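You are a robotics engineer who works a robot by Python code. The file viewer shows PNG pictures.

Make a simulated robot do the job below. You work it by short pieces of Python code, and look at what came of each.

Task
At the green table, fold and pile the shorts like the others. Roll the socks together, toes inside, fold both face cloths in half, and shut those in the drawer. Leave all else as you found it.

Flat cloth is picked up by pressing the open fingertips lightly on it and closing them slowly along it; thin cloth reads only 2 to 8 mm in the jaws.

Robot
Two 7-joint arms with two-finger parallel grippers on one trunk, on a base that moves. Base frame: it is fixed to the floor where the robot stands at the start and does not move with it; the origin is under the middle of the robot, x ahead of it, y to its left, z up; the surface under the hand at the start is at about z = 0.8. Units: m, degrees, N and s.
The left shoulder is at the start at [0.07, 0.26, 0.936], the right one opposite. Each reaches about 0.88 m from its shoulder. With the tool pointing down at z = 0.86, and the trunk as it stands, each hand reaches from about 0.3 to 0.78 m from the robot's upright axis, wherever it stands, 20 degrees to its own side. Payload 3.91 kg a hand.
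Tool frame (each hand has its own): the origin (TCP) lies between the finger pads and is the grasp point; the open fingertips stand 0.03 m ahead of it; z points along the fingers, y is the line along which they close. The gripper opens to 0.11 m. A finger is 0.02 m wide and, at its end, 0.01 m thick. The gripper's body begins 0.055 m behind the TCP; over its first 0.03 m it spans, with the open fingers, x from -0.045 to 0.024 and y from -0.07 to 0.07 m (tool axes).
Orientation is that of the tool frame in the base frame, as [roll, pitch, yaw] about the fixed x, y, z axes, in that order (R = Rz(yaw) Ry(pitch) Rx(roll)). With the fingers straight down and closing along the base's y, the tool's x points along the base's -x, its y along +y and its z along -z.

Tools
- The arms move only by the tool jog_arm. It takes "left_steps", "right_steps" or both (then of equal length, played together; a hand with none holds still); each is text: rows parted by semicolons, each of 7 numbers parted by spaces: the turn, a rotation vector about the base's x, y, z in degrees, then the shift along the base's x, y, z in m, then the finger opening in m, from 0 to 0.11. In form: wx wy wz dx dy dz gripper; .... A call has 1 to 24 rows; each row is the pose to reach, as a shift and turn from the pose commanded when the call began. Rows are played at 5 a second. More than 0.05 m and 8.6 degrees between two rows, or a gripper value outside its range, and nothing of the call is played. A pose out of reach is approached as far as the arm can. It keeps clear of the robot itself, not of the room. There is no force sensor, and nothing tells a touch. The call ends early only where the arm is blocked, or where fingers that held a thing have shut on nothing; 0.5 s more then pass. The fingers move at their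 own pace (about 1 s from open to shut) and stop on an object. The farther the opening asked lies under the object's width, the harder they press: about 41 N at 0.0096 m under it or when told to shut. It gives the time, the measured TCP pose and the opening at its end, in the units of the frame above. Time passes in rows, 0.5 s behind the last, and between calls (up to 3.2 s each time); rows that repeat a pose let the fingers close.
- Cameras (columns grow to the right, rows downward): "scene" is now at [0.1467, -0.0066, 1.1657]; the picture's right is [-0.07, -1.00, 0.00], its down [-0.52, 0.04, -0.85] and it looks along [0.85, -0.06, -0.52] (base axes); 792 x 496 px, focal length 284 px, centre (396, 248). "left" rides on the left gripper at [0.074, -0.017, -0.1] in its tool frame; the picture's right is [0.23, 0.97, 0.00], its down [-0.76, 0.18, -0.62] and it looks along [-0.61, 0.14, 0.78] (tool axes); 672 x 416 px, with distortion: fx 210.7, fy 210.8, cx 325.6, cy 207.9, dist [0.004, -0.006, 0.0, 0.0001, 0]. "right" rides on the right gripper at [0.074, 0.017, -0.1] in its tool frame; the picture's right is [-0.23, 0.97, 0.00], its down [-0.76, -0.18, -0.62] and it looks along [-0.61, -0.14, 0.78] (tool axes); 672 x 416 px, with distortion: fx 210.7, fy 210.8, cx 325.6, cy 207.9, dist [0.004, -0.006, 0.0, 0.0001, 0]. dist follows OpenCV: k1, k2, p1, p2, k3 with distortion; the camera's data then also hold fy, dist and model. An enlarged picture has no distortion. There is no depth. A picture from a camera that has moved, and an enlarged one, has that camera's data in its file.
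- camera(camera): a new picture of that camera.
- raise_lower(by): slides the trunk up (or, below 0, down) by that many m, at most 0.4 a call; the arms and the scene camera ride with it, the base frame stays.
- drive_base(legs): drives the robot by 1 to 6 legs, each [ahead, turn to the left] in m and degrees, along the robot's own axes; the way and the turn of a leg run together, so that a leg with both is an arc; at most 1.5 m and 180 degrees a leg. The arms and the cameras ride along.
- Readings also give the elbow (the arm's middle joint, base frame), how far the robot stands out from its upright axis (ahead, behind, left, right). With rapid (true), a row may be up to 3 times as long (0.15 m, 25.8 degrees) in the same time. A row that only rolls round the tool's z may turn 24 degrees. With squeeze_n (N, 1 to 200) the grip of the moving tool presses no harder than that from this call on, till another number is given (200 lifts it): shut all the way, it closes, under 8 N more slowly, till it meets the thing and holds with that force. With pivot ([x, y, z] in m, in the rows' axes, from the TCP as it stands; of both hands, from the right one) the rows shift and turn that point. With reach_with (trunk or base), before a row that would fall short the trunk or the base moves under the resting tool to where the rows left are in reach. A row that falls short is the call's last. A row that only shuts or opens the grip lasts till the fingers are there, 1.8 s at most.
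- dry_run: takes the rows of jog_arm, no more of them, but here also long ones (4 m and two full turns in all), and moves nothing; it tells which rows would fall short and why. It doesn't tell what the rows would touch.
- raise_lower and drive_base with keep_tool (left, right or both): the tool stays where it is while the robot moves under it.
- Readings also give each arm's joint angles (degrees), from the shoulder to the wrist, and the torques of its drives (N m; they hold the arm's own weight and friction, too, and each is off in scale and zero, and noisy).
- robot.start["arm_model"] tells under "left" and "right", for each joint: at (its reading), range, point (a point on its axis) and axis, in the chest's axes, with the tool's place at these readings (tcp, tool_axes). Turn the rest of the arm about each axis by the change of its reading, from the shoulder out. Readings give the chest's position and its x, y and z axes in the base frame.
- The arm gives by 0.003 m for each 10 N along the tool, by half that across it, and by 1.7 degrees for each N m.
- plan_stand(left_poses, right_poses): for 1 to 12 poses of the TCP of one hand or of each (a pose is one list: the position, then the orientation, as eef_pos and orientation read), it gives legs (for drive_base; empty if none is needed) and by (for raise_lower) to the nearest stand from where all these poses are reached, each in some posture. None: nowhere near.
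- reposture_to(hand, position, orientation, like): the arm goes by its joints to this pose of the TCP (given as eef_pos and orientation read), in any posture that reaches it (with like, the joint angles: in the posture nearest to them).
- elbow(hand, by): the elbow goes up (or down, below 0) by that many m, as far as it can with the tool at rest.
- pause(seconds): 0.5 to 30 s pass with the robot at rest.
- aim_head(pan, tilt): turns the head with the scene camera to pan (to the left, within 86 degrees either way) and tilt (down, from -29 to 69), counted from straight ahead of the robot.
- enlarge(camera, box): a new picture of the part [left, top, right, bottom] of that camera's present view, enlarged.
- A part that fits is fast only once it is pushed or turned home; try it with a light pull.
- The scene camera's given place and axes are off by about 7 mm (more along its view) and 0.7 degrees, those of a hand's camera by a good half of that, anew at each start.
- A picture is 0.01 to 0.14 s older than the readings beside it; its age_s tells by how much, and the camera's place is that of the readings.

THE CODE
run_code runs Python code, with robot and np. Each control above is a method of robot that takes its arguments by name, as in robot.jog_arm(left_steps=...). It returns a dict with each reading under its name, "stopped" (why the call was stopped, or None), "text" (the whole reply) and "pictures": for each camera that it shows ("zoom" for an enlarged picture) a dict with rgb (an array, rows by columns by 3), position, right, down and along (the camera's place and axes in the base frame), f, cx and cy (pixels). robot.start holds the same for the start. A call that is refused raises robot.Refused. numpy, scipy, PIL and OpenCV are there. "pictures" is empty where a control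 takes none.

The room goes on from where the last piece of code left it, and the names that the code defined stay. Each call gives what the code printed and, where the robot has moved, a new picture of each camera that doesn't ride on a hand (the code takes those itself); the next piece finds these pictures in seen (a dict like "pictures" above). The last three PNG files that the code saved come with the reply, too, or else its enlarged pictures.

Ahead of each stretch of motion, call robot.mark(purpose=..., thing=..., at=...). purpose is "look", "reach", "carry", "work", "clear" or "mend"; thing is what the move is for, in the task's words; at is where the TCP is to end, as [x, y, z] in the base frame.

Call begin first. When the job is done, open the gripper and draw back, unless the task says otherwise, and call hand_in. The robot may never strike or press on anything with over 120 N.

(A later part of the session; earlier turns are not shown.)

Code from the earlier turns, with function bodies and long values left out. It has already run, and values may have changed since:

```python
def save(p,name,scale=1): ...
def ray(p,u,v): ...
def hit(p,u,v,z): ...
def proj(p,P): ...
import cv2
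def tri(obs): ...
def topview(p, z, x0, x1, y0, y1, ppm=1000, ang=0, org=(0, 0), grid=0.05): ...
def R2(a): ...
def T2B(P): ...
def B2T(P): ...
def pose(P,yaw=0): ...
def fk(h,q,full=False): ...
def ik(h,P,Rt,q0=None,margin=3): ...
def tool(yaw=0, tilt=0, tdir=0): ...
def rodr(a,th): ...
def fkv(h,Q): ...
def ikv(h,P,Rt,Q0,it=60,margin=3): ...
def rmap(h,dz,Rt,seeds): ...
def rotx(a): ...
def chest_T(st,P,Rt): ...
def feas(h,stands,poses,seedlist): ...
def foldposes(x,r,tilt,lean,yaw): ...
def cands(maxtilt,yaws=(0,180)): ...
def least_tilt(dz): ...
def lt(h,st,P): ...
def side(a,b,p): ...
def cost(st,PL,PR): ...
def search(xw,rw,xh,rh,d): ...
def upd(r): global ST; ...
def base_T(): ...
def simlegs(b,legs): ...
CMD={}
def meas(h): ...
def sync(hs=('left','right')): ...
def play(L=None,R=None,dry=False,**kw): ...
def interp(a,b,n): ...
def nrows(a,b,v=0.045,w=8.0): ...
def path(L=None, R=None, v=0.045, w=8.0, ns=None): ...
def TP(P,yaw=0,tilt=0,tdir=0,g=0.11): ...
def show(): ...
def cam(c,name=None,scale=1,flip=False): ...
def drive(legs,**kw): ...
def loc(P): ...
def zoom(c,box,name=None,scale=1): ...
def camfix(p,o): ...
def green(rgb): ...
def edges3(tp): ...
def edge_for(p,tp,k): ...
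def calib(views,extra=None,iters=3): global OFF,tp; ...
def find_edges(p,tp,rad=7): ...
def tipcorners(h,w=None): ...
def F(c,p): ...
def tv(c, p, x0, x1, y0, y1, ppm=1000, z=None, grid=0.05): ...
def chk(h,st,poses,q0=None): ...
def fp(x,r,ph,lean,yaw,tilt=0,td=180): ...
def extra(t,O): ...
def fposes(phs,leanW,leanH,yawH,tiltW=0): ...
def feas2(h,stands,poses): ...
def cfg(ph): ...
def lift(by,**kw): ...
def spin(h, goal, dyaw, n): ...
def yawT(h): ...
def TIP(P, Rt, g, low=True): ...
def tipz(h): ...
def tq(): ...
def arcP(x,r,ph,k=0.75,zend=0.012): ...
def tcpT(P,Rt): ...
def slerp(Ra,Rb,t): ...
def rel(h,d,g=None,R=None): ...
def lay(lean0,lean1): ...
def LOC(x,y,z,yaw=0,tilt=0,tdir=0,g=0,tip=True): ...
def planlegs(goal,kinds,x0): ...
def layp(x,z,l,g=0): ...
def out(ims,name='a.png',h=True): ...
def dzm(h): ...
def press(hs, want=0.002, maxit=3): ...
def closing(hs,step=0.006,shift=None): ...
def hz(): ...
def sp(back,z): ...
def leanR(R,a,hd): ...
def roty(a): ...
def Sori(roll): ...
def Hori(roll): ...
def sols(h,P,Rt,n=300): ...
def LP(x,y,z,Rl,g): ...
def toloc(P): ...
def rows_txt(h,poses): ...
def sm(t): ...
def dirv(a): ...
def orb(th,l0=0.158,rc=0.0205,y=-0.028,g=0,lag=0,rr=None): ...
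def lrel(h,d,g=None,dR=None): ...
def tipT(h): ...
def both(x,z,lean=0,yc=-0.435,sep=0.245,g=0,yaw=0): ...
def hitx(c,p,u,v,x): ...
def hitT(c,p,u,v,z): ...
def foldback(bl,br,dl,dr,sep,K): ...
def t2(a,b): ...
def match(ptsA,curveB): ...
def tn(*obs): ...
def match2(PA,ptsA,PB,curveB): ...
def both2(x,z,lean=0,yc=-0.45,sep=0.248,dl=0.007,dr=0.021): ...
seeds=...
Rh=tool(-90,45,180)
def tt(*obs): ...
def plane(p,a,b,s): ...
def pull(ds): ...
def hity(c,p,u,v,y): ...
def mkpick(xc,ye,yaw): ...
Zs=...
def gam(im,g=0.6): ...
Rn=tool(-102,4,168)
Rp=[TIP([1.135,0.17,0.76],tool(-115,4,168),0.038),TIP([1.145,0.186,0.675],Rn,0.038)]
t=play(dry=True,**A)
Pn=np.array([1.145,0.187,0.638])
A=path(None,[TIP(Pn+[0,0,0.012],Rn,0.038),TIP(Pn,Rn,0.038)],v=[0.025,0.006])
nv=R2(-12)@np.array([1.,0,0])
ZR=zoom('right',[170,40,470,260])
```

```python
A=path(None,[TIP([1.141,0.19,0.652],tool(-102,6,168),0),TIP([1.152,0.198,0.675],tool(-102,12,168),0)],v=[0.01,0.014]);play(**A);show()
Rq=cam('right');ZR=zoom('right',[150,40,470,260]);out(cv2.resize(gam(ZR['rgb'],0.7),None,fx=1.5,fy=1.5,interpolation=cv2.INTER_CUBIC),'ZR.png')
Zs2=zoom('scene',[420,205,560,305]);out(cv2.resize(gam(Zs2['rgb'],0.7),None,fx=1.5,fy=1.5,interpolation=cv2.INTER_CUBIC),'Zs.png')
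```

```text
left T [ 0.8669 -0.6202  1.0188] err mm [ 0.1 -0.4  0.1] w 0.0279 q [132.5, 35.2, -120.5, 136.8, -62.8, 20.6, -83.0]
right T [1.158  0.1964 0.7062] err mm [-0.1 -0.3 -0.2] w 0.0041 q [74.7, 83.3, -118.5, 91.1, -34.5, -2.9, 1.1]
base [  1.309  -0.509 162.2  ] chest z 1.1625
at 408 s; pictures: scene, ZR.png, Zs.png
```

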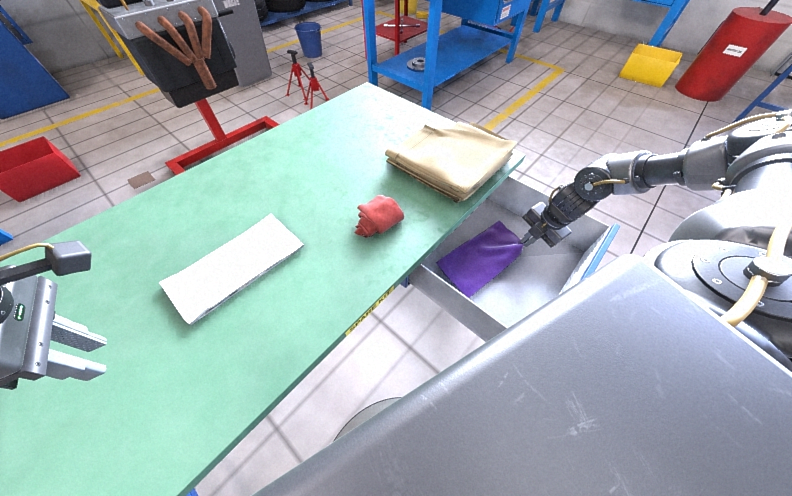

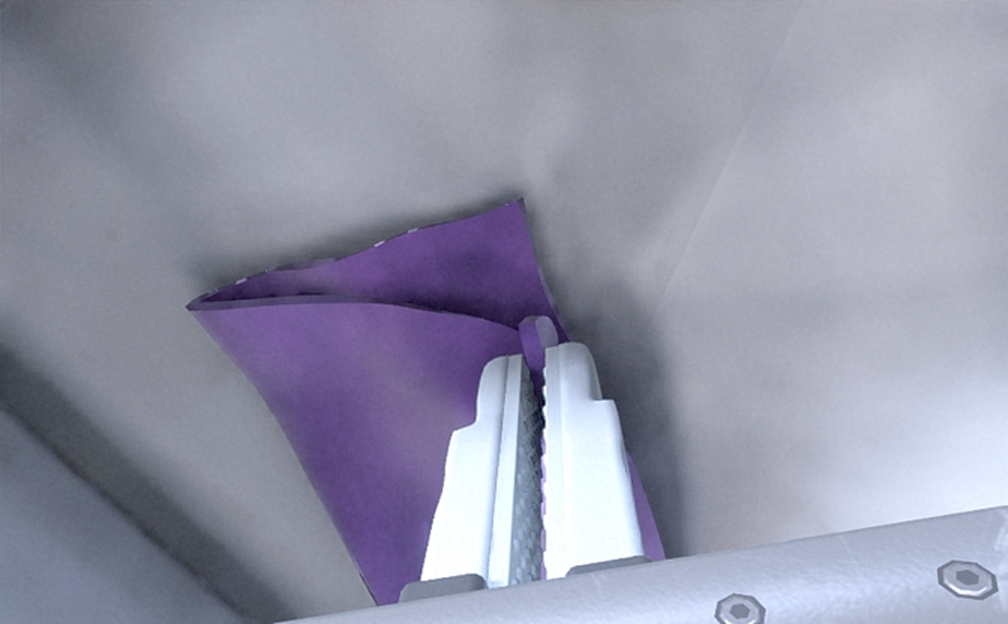

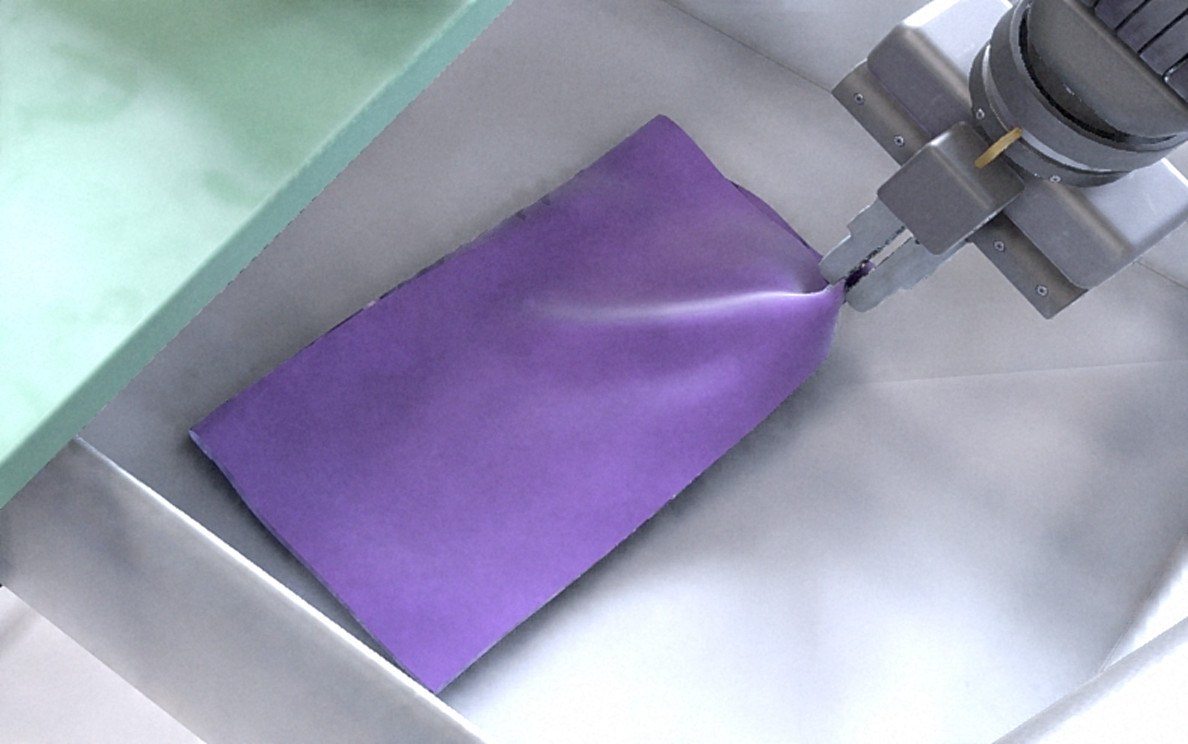

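```python
lc=hitT('right',ZR,522/1.5,198/1.5,0.640);le=hitT('right',ZR,565/1.5,335/1.5,0.640);print('lower corner',lc,'edge',le)
print('fold',tt((F('right',ZR),(188,305),1.5),(F('scene',Zs2),(662,116),1.5)))
print('far',hitT('scene',Zs2,191/1.5,432/1.5,0.646),hitT('scene',Zs2,437/1.5,692/1.5,0.641))
print(tipT('right'));print('held corner',hitx('right',ZR,540/1.5,318/1.5,1.153))
Za=zoom('right',[280,130,370,210]);out(cv2.resize(gam(Za['rgb'],0.7),None,fx=1.2,fy=1.2),'Za.png')
Zb=zoom('scene',[500,225,545,260]);out(cv2.resize(gam(Zb['rgb'],0.7),None,fx=1.2,fy=1.2),'Zb.png')
Ze=zoom('scene',[430,255,485,302]);out(cv2.resize(gam(Ze['rgb'],0.6),None,fx=1.2,fy=1.2),'Zc.png')
```

```text
lower corner [1.15326236 0.23263152 0.64      ] edge [1.14777784 0.19310269 0.64      ]
fold (array([1.0439, 0.2475, 0.6506]), array([0.0002, 0.0002]))
far [ 0.98884804 -0.02205259  0.646     ] [ 1.12469766 -0.04854294  0.641     ]
[1.152      0.198      0.67707912]
held corner [1.153 0.21  0.665]
at 408 s; pictures: Za.png, Zb.png, Zc.png
```

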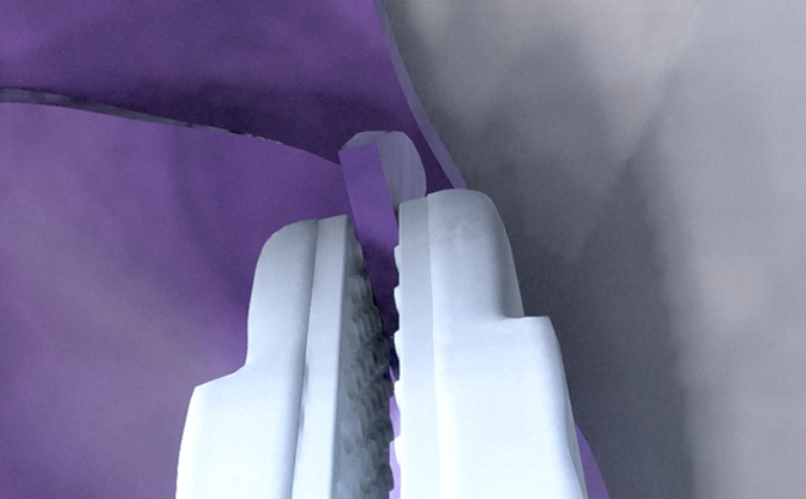

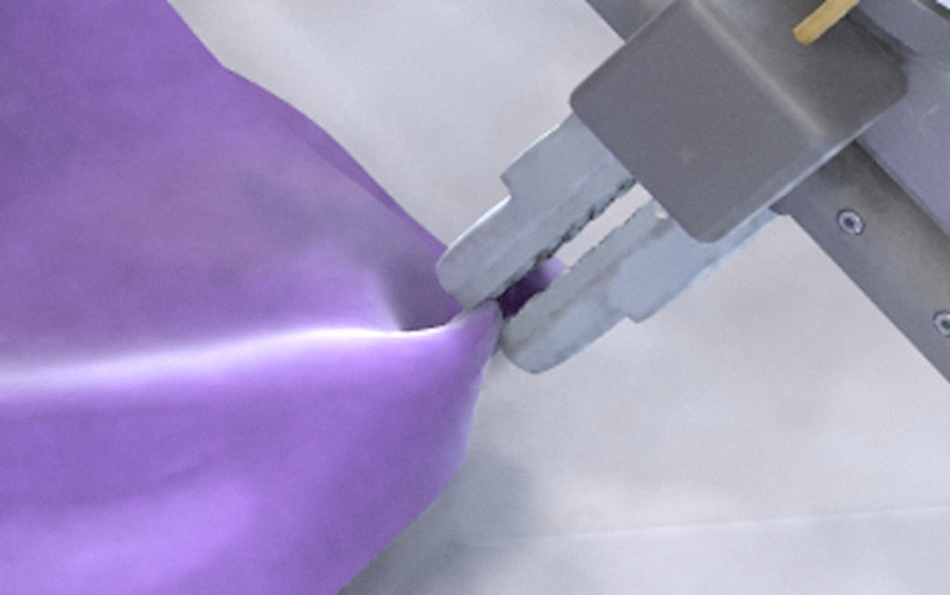

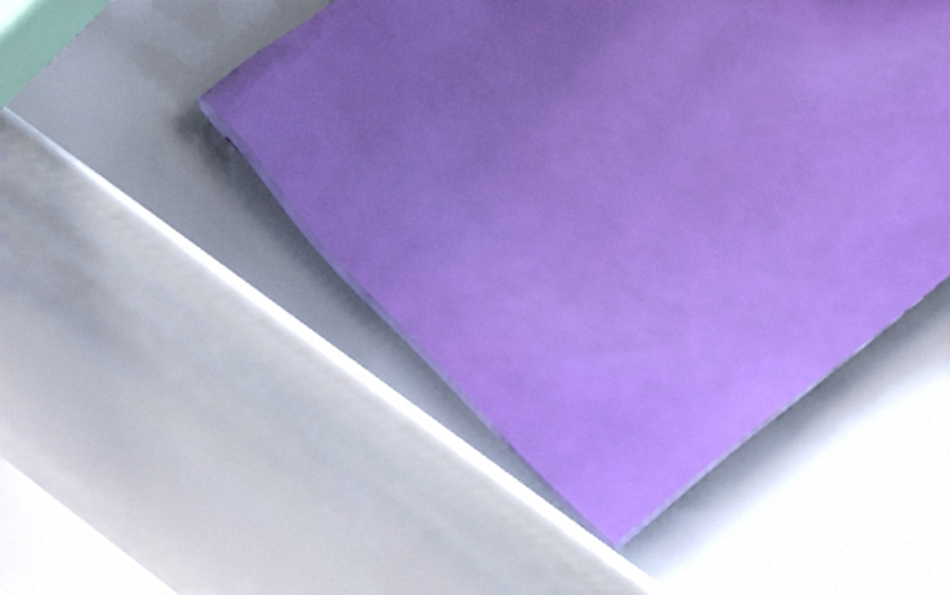

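```python
A=path(None,[TIP([1.147,0.213,0.672],tool(-102,18,168),0,False),TIP([1.141,0.222,0.653],tool(-102,26,168),0,False)],v=[0.012,0.012]);print(play(dry=True,**A));play(**A);show()
Rq=cam('right');ZR=zoom('right',[150,40,470,260]);out(cv2.resize(gam(ZR['rgb'],0.7),None,fx=1.5,fy=1.5,interpolation=cv2.INTER_CUBIC),'ZR.png')
Zs2=zoom('scene',[420,205,560,305]);out(cv2.resize(gam(Zs2['rgb'],0.7),None,fx=1.5,fy=1.5,interpolation=cv2.INTER_CUBIC),'Zs.png')
```

```text
every row is in reach
left T [ 0.8674 -0.6204  1.0191] err mm [ 0.5 -0.7  0.4] w 0.0279 q [132.5, 35.2, -120.5, 136.8, -62.8, 20.6, -83.0]
right T [1.154  0.2189 0.6799] err mm [ 0.  -0.3 -0.1] w 0.0041 q [64.1, 83.1, -121.7, 85.9, -6.7, 1.1, -1.2]
base [  1.309  -0.509 162.2  ] chest z 1.1625
at 409 s; pictures: scene, ZR.png, Zs.png
```

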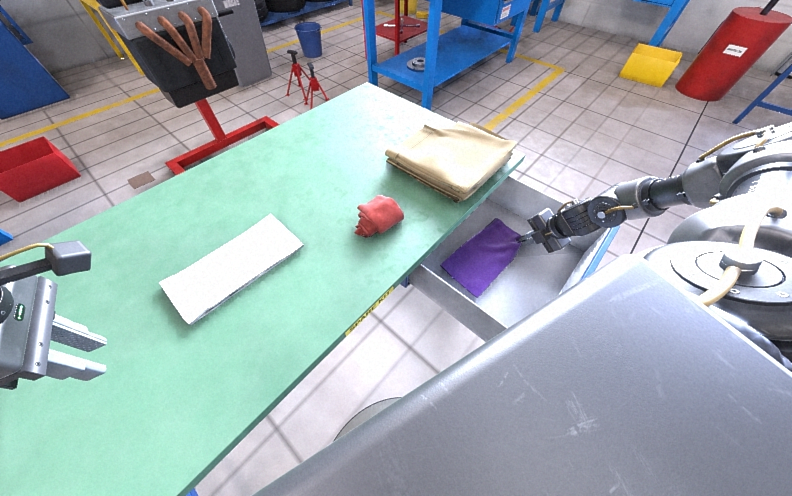

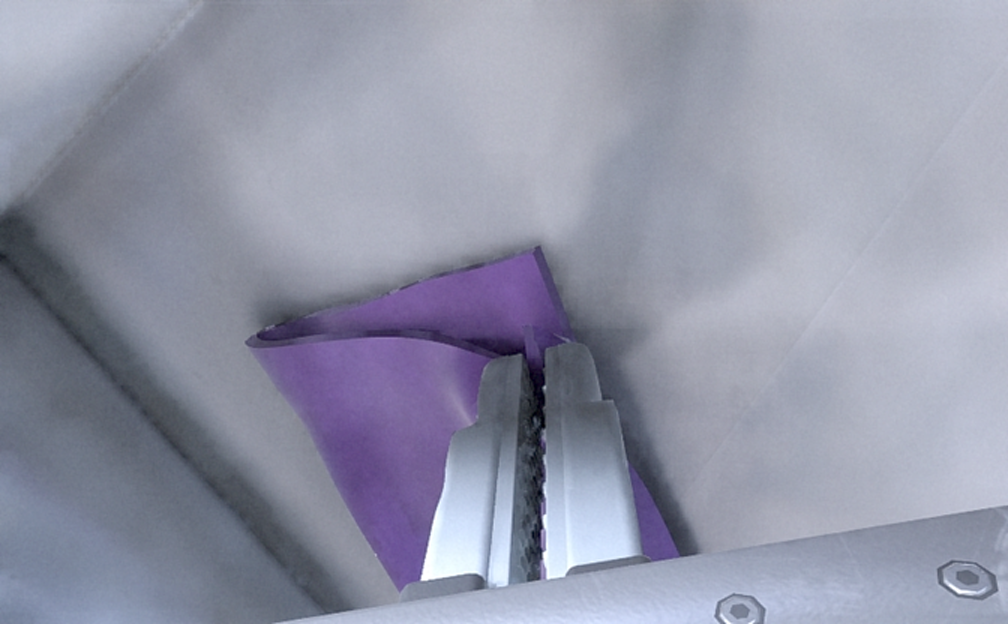

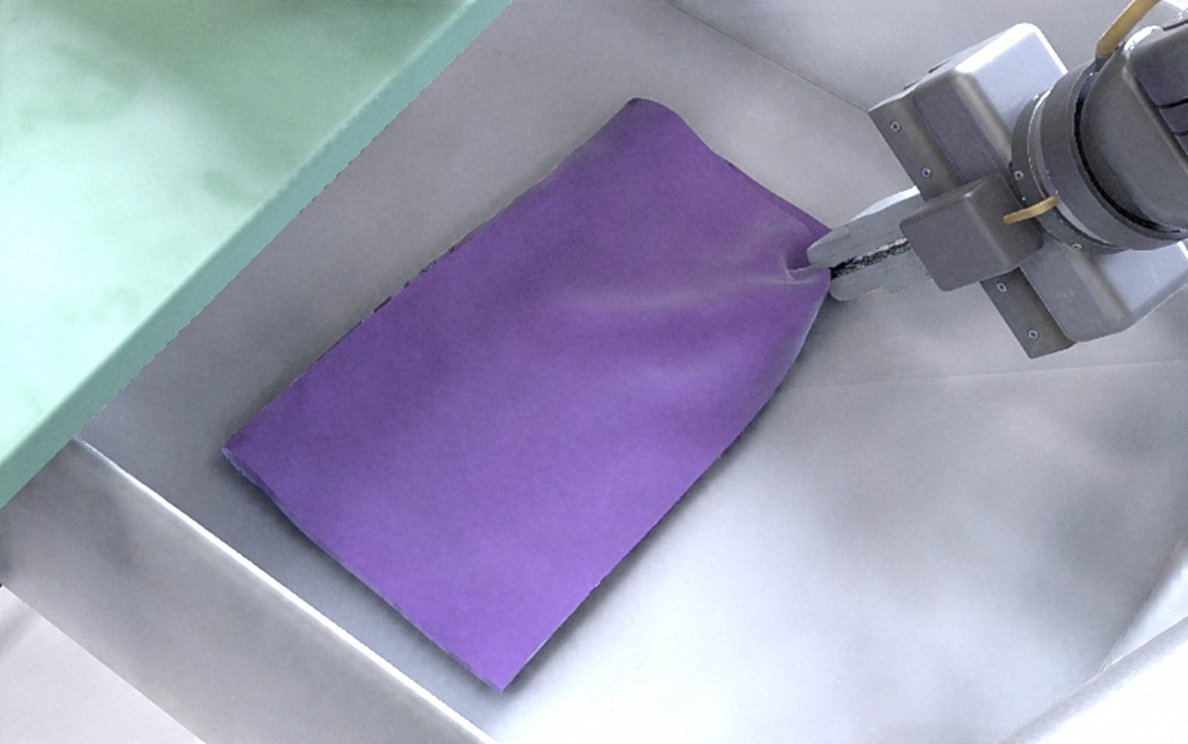

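```python
lc=hitT('right',ZR,537/1.5,248/1.5,0.640);le=hitT('right',ZR,568/1.5,335/1.5,0.640);print('lower corner',lc,'edge',le)
print('fold',tt((F('right',ZR),(246,342),1.5),(F('scene',Zs2),(634,99),1.5)))
print('far',hitT('scene',Zs2,223/1.5,450/1.5,0.646),hitT('scene',Zs2,502/1.5,690/1.5,0.641))
print(tipT('right'));print('held corner',hitx('right',ZR,528/1.5,327/1.5,1.143))
Za=zoom('right',[280,130,370,210]);out(cv2.resize(gam(Za['rgb'],0.7),None,fx=1.2,fy=1.2),'Za.png')
Ze=zoom('scene',[435,255,490,302]);out(cv2.resize(gam(Ze['rgb'],0.6),None,fx=1.4,fy=1.4),'Zc.png')
out(gam(tv('scene',Zs2,0.97,1.2,-0.06,0.3,3000,z=0.643,grid=0.02),0.7),'Ctv.png')
```

```text
lower corner [1.14567901 0.25002678 0.64      ] edge [1.14378631 0.2275679  0.64      ]
fold (array([1.0281, 0.254 , 0.6449]), array([0.0002, 0.0002]))
far [ 1.00366269 -0.0202217   0.646     ] [ 1.14244846 -0.03164681  0.641     ]
[1.141 0.222 0.653]
held corner [1.143 0.237 0.653]
at 409 s; pictures: Za.png, Zc.png, Ctv.png
```

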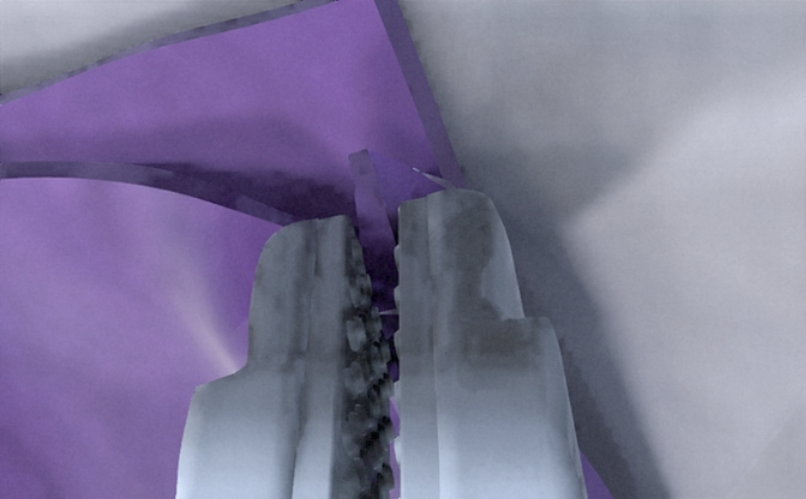

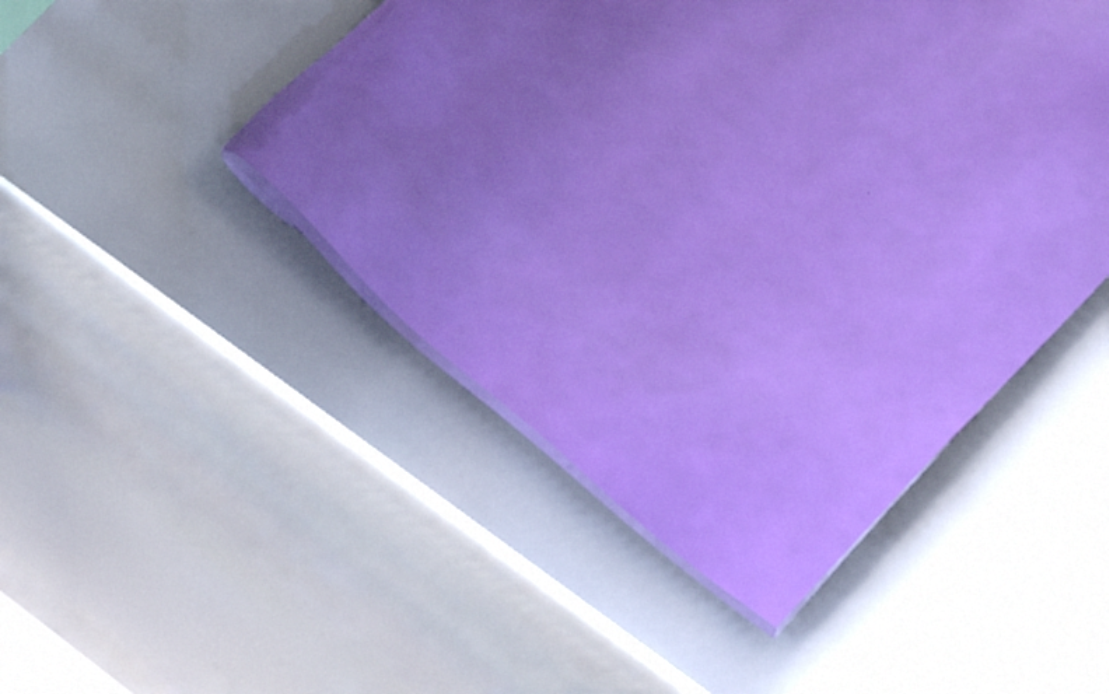

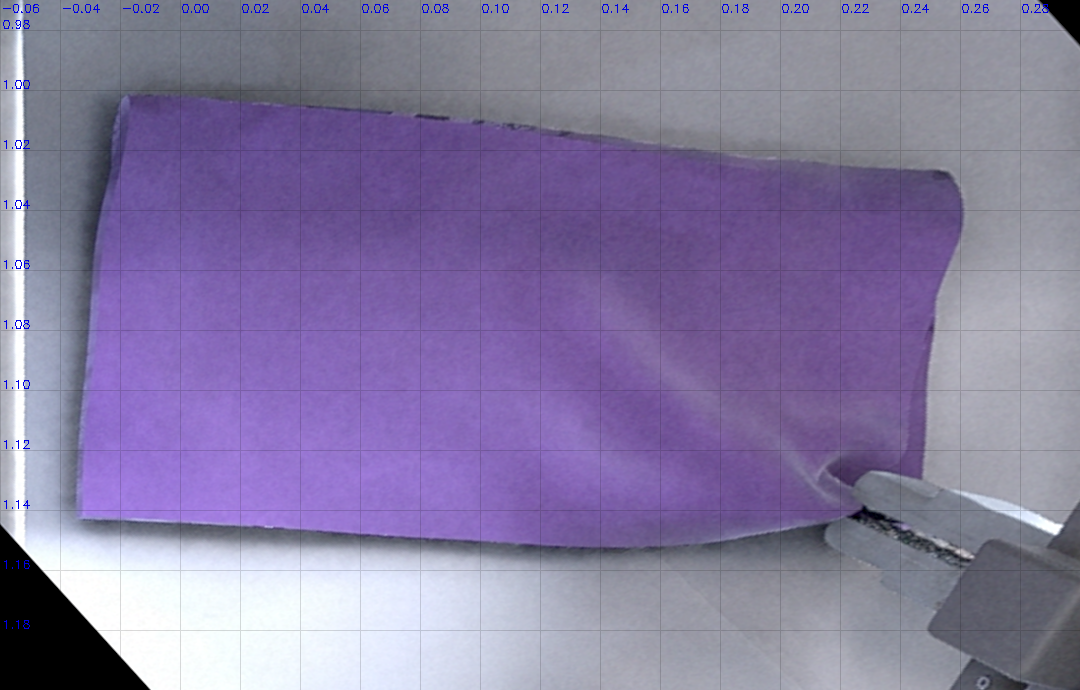

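```python
Rp=[TIP([1.143,0.222,0.655],tool(-102,26,168),0.028,False),TIP([1.156,0.219,0.675],tool(-102,22,168),0.032,False),TIP([1.16,0.17,0.76],tool(-98,10,168),0.04,False),TIP([1.15,0.09,0.81],tool(-85,4,168),0.046,False)]
A=path(None,Rp,v=[0.02,0.014,0.04,0.045],ns=[3,0,0,0]);t=play(dry=True,**A);print(len(A['R']),t[:250])
Rt=tool(2,6,-90);Pp=np.array([0.70,-0.299,0.799])
B=path(None,Rp+[TIP([1.04,-0.08,0.87],tool(-60,2,-90),0.046),TIP([0.88,-0.25,0.91],tool(-25,4,-90),0.046),TIP(Pp+[0,0,0.06],Rt,0.046),TIP(Pp,Rt,0.046)]);print(play(dry=True,**B)[:300])
if 'fall short:' not in t:
    robot.mark(purpose='clear',thing='purple face cloth',at=list(map(float,Rp[-1][0])))
    play(**A);show()
    Rq=cam('right');Zs2=zoom('scene',[420,205,560,305]);out(cv2.resize(gam(Zs2['rgb'],0.7),None,fx=1.5,fy=1.5,interpolation=cv2.INTER_CUBIC),'Zs.png')
    out(gam(Rq['rgb'],0.7),'Rq.png');out(gam(tv('scene',Zs2,0.97,1.2,-0.06,0.3,3000,z=0.643,grid=0.02),0.7),'Ctv.png')
```

```text
11 every row is in reach
every row is in reach
left T [ 0.8674 -0.62    1.019 ] err mm [ 0.6 -0.3  0.3] w 0.0279 q [132.5, 35.2, -120.5, 136.8, -62.8, 20.6, -83.0]
right T [1.1518 0.0893 0.8397] err mm [-0.3 -0.3 -0.2] w 0.0471 q [83.9, 87.6, -96.8, 121.6, -75.5, -9.0, 10.0]
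base [  1.309  -0.509 162.2  ] chest z 1.1625
at 414 s; pictures: scene, Zs.png, Rq.png, Ctv.png
```

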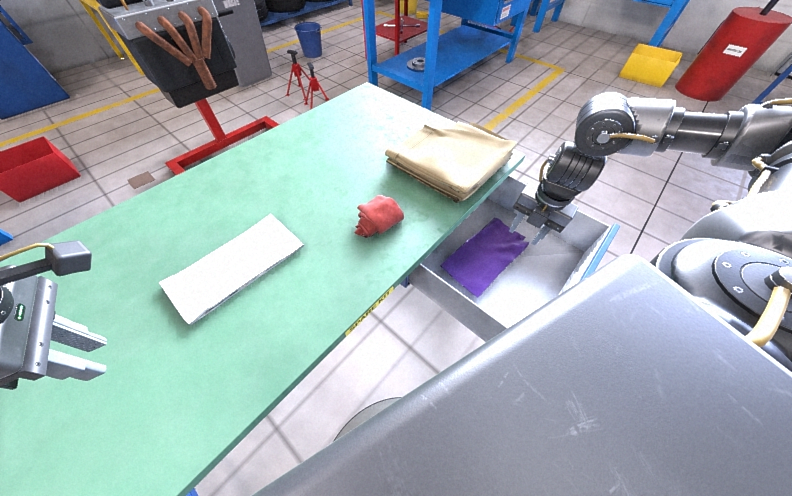

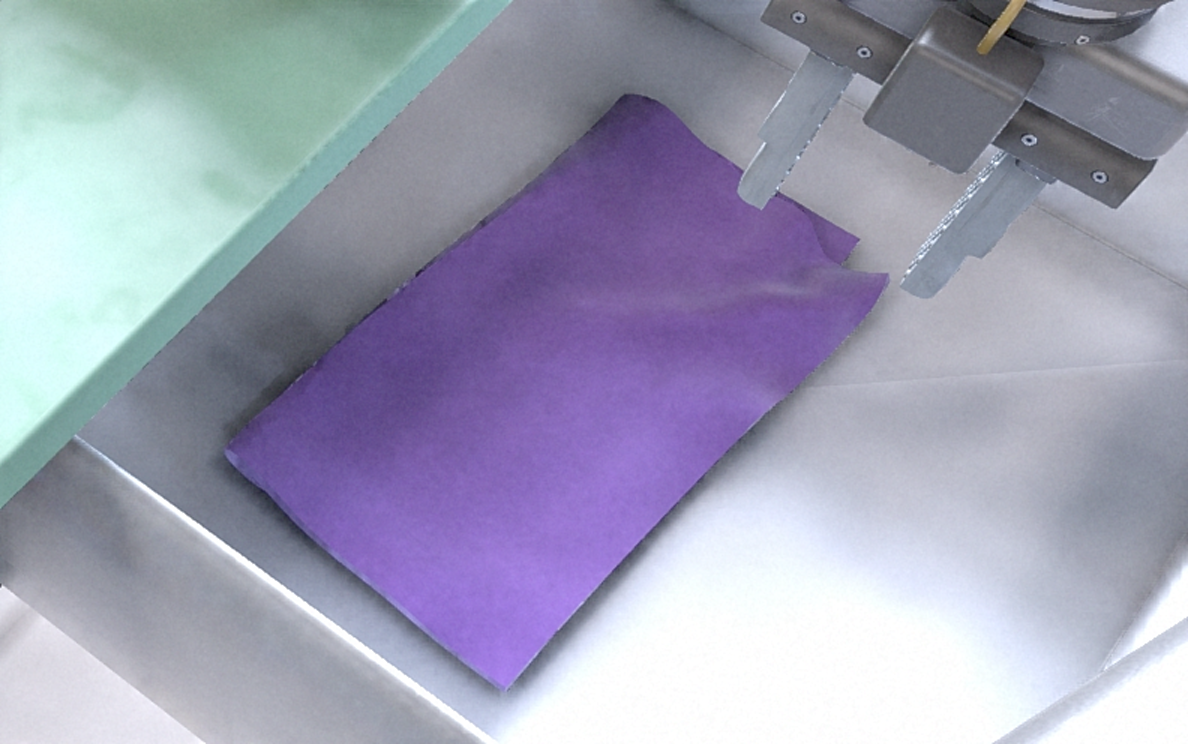

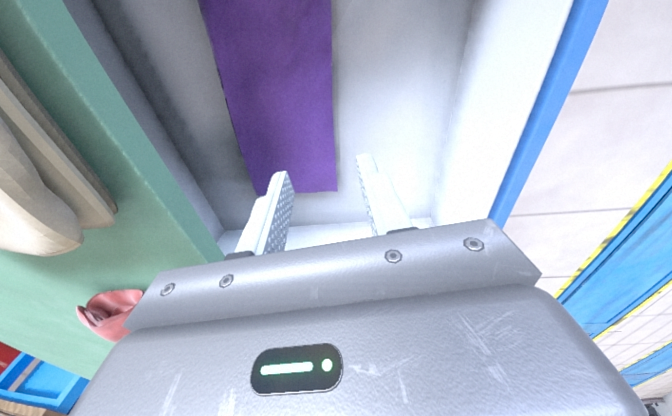

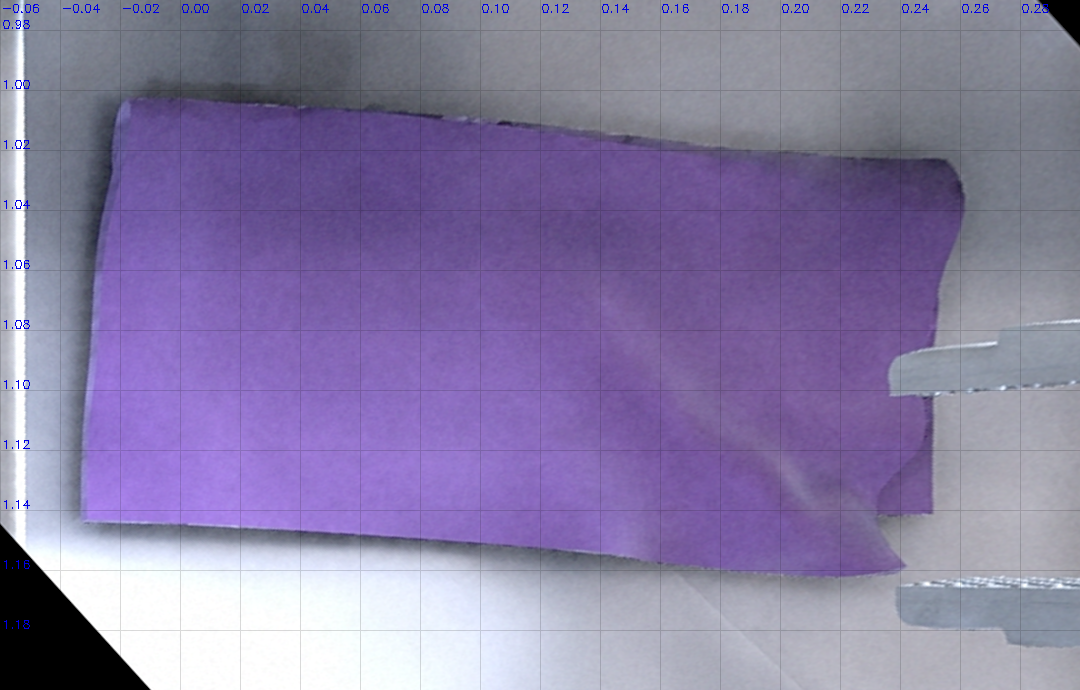

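```python
Rt=tool(2,6,-90);Pp=np.array([0.702,-0.299,0.799])
Rp=[TIP([1.04,-0.08,0.87],tool(-60,2,-90),0.046),TIP([0.88,-0.25,0.91],tool(-25,4,-90),0.046),TIP(Pp+[0,0,0.055],Rt,0.046)]
A=path(None,Rp);t=play(dry=True,**A);print(len(A['R']),t[:250])
B=path(None,Rp+[TIP(Pp,Rt,0.046),TIP([0.715,-0.32,0.92],tool(2,12,-90),0),TIP([0.78,-0.31,1.09],tool(2,10,-90),0),TIP([0.95,-0.2,1.10],tool(0,8,-90),0),TIP([1.06,-0.03,1.09],tool(0,14,-90),0),TIP([1.16,0.02,1.02],tool(0,20,-90),0),TIP([1.232,-0.01,0.96],tool(0,22,-90),0),TIP([1.232,-0.05,0.925],tool(0,24,-90),0),TIP([1.232,0.18,0.655],tool(0,22,-90),0)]);print(play(dry=True,**B)[:400])
```

```text
16 every row is in reach
right hand would fall short: row 18, 19, 20, 21, 22, 23, 24 (row 18: joint 3, 5 at its end (1 is at the shoulder); short by 0.055 m and 2.0 degrees; another posture of the arm reaches the last pose; with reach_with the robot looks for a place from which the rows are in reach)
at 414 s; pictures: scene
```

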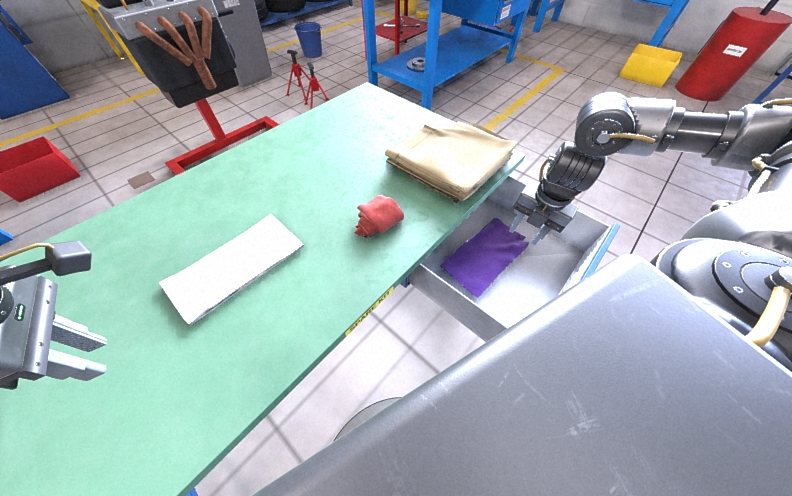

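```python
robot.mark(purpose='reach',thing='white face cloth',at=list(map(float,A['R'][-1][0])))
play(**A);show()
Rq=cam('right','Rq.png',1.2);ZR=zoom('right',[180,20,500,260])
out(tv('right',Rq,0.60,0.80,-0.40,-0.24,4000,z=0.807,grid=0.01),'Ctv.png')
```

```text
left T [ 0.8678 -0.6198  1.0193] err mm [ 1.  -0.1  0.6] w 0.0279 q [132.5, 35.2, -120.5, 136.8, -62.8, 20.6, -83.0]
right T [ 0.7019 -0.2956  0.8875] err mm [-0.1  0.3  0.2] w 0.0471 q [99.3, -10.7, -128.7, 45.6, -60.2, 38.5, -46.2]
base [  1.309  -0.509 162.2  ] chest z 1.1625
at 418 s; pictures: scene, Rq.png, Ctv.png
```

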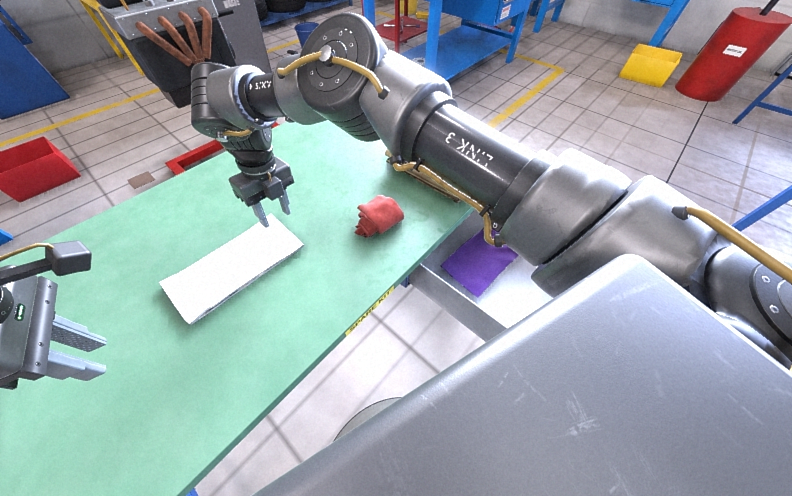

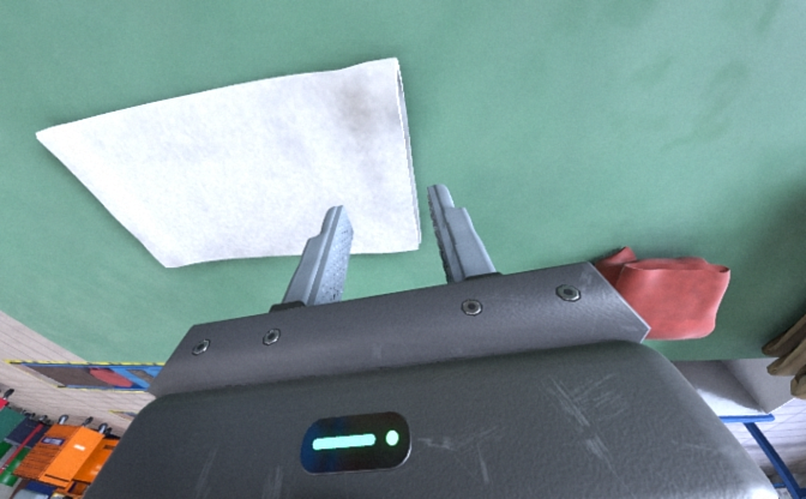

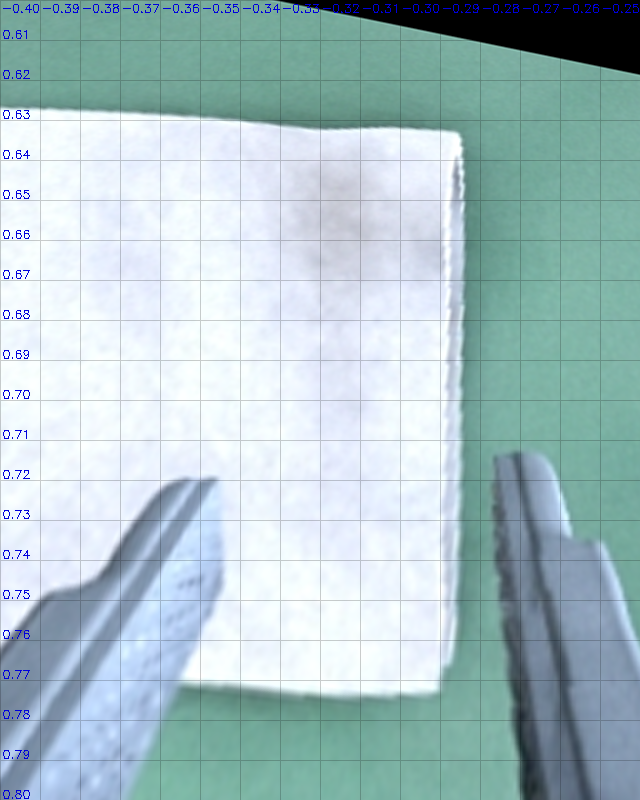

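```python
Rt=tool(1,6,-90);Pp=np.array([0.706,-0.299,0.799])
A=path(None,[TIP(Pp+[0,0,0.014],Rt,0.046),TIP(Pp,Rt,0.046)],v=[0.03,0.008]);play(**A);print(dzm('right'))
press(['right']);print(dzm('right'))
robot.mark(purpose='work',thing='white face cloth',at=list(map(float,CMD['right'][0])))
closing(['right'],step=0.005,shift={'right':[0,-0.012,0]});show()
ZR=zoom('right',[220,60,460,260],'ZR.png',1.4);Zs=zoom('scene',[220,180,340,280],'Zs.png',1.2)
```

```text
0.0015971864851783701
0.0015971864851783701
left T [ 0.8678 -0.6206  1.019 ] err mm [ 0.9 -0.9  0.3] w 0.0279 q [132.5, 35.2, -120.5, 136.8, -62.8, 20.6, -83.0]
right T [ 0.7056 -0.3075  0.8354] err mm [-0.4  0.4  3.1] w 0.0082 q [93.7, -11.7, -128.7, 44.0, -57.5, 34.1, -44.4]
base [  1.309  -0.509 162.2  ] chest z 1.1625
at 421 s; pictures: scene, ZR.png, Zs.png
```

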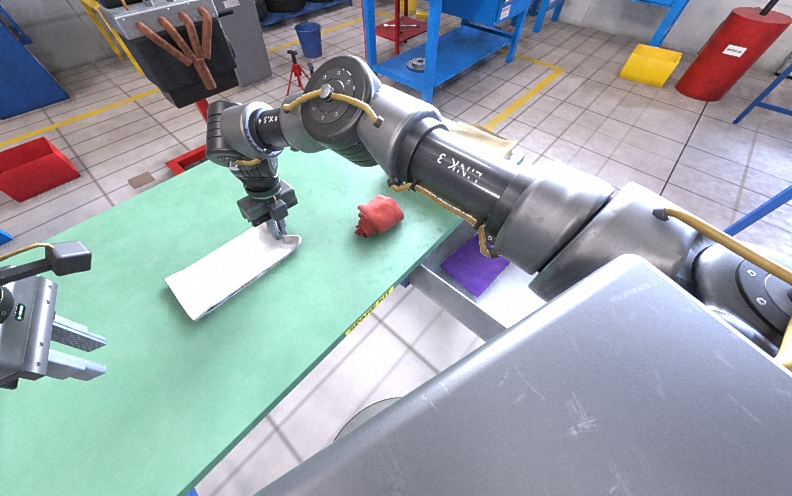

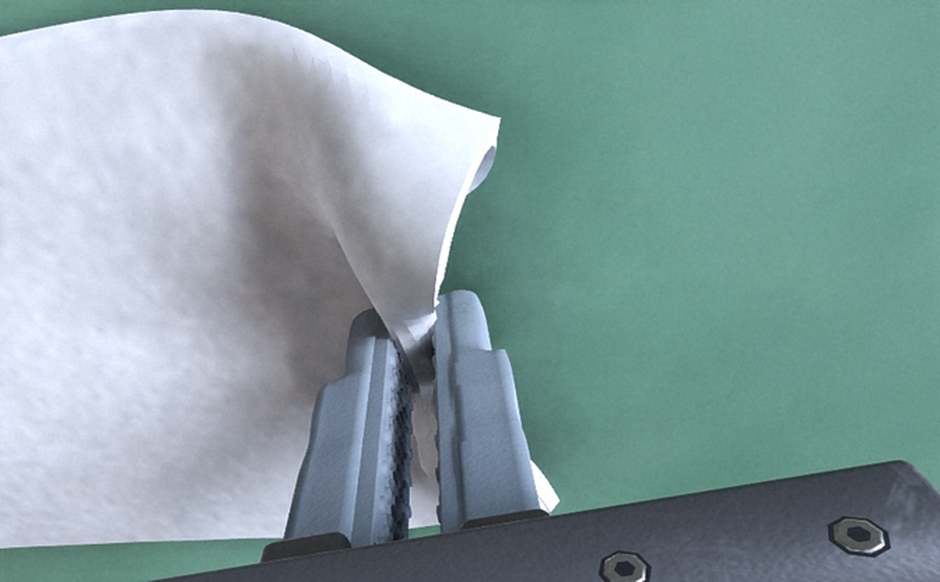

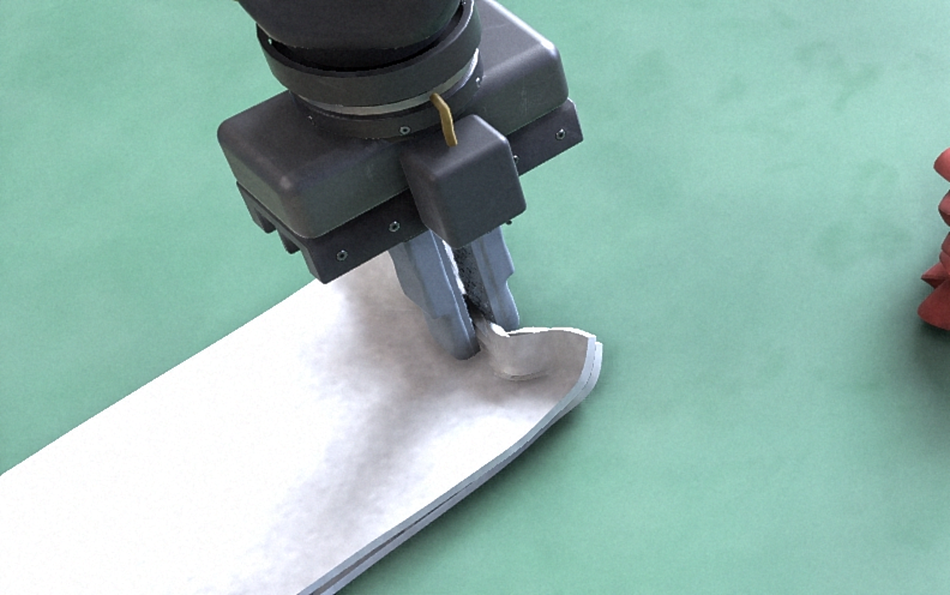

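```python
up=[TIP([0.707,-0.313,0.83],tool(1,8,-90),0),TIP([0.715,-0.325,0.92],tool(1,12,-90),0),TIP([0.745,-0.32,1.03],tool(1,10,-90),0),TIP([0.80,-0.29,1.10],tool(1,8,-90),0)]
lay=lambda x:[TIP([x,y,z],tool(0,l,-90),0,False) for y,z,l in [(-0.04,0.925,22),(-0.025,0.895,22),(0.01,0.864,20),(0.06,0.817,18),(0.11,0.762,18),(0.16,0.709,18),(0.2,0.655,22)]]
opts={
'a':[TIP([0.95,-0.18,1.10],tool(0,8,-90),0),TIP([1.06,-0.02,1.09],tool(0,12,-90),0),TIP([1.10,0.02,0.98],tool(0,14,-90),0),TIP([1.2,0.0,0.945],tool(0,20,-90),0)],
'b':[TIP([0.95,-0.18,1.10],tool(0,8,-90),0),TIP([1.08,-0.01,1.09],tool(0,20,-90),0),TIP([1.16,0.04,1.0],tool(0,28,-90),0),TIP([1.22,0.02,0.95],tool(0,28,-90),0)],
'c':[TIP([0.95,-0.18,1.10],tool(0,8,-90),0),TIP([1.06,-0.04,1.08],tool(0,12,-90),0),TIP([1.10,-0.03,0.95],tool(0,14,-90),0),TIP([1.17,-0.03,0.935],tool(0,18,-90),0)],
}
for k,v in opts.items():
    B=path(None,up+v+lay(1.232));print(k,len(B['R']),play(dry=True,**B)[:330])
PS2={'L%d'%i:([1.232,y+0.03*np.sin(np.radians(l)),z+0.03],tool(0,l,-90)) for i,(y,z,l) in enumerate([(-0.06,0.925,10),(-0.04,0.925,22),(0.06,0.817,15),(0.2,0.655,22)])}
PS2.update(C=([1.15,-0.02,1.1],tool(0,12,-90)),Ro=([0.85,-0.10,0.84],tool(-90)),Rp=([1.24,0.25,0.68],tool(0,12,90)),H0=([1.036,0.108,0.684],Rh),H1=([1.376,0.108,0.684],Rh))
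stands=[(1.309,-0.509,hd,1.163) for hd in (162,155,150,145,140,135,130)]+[(1.309-d*np.cos(np.radians(hd+9)),-0.509-d*np.sin(np.radians(hd+9)),hd,1.163) for hd in (150,140) for d in (0.05,0.1)]
E=feas('right',stands,list(PS2.values()),seeds)
for s,e in zip(stands,E): print(np.round(s,3),[k for k,o in zip(PS2,e<0.004) if not o])
```

```text
a 39 right hand would fall short: row 16, 17, 18, 19, 20, 21, 22, 23, 24 (row 16: joint 3, 5 at its end (1 is at the shoulder); short by 0.072 m and 4.0 degrees; another posture of the arm reaches the last pose; with reach_with the robot looks for a place from which the rows are in reach)
b 38 right hand would fall short: row 14, 15, 16, 17, 18, 19, 20, 21, 22, 23, 24 (row 14: joint 3, 5 at its end (1 is at the shoulder); short by 0.045 m and 3.0 degrees; another posture of the arm reaches the last pose; with reach_with the robot looks for a place from which the rows are in reach)
c 39 right hand would fall short: row 16, 17, 18, 19, 20, 21, 22, 23, 24 (row 16: joint 3, 5 at its end (1 is at the shoulder); short by 0.006 m and 0.0 degrees; another posture of the arm reaches the last pose; with reach_with the robot looks for a place from which the rows are in reach)
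[  1.309  -0.509 162.      1.163] ['L0', 'C']
[  1.309  -0.509 155.      1.163] ['L0']
[  1.309  -0.509 150.      1.163] ['L0']
[  1.309  -0.509 145.      1.163] ['L0']
[  1.309  -0.509 140.      1.163] []
[  1.309  -0.509 135.      1.163] ['L3']
[  1.309  -0.509 130.      1.163] ['Ro']
[  1.356  -0.527 150.      1.163] []
[  1.402  -0.545 150.      1.163] ['L3', 'Ro']
[  1.352  -0.535 140.      1.163] ['Ro']
[  1.395  -0.561 140.      1.163] ['L3', 'Ro']
at 421 s; pictures: scene
```

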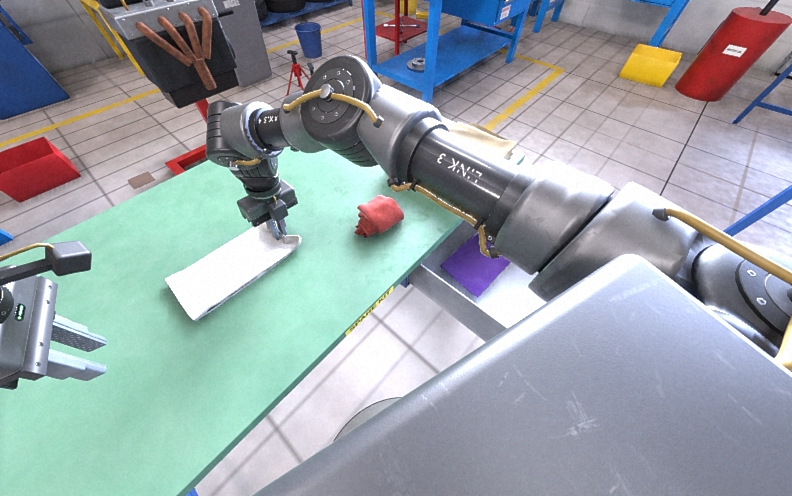

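```python
Rp=up[:3]+[TIP([0.80,-0.295,1.10],tool(6,8,-90),0),TIP([0.92,-0.215,1.11],tool(16,8,-80),0)]
A=path(None,Rp,v=[0.016,0.03,0.035,0.035,0.03]);t=play(dry=True,**A);print(len(A['R']),t[:200])
if 'fall short:' not in t:
    robot.mark(purpose='carry',thing='white face cloth',at=list(map(float,T2B([1.232,0.2,0.685]))))
    play(**A);show()
    Rq=cam('right','Rq.png',1.3);Zs=zoom('scene',[290,80,500,320],'Zs.png',1.3)
```

```text
18 every row is in reach
left T [ 0.8669 -0.6208  1.0187] err mm [ 0. -1.  0.] w 0.0279 q [132.4, 35.2, -120.5, 136.8, -62.8, 20.4, -83.0]
right T [ 0.9193 -0.2103  1.1415] err mm [0.1 0.6 0.3] w 0.0066 q [135.8, 26.1, -111.6, 107.7, -69.8, 43.4, -40.4]
base [  1.309  -0.509 162.2  ] chest z 1.1632
at 426 s; pictures: scene, Rq.png, Zs.png
```

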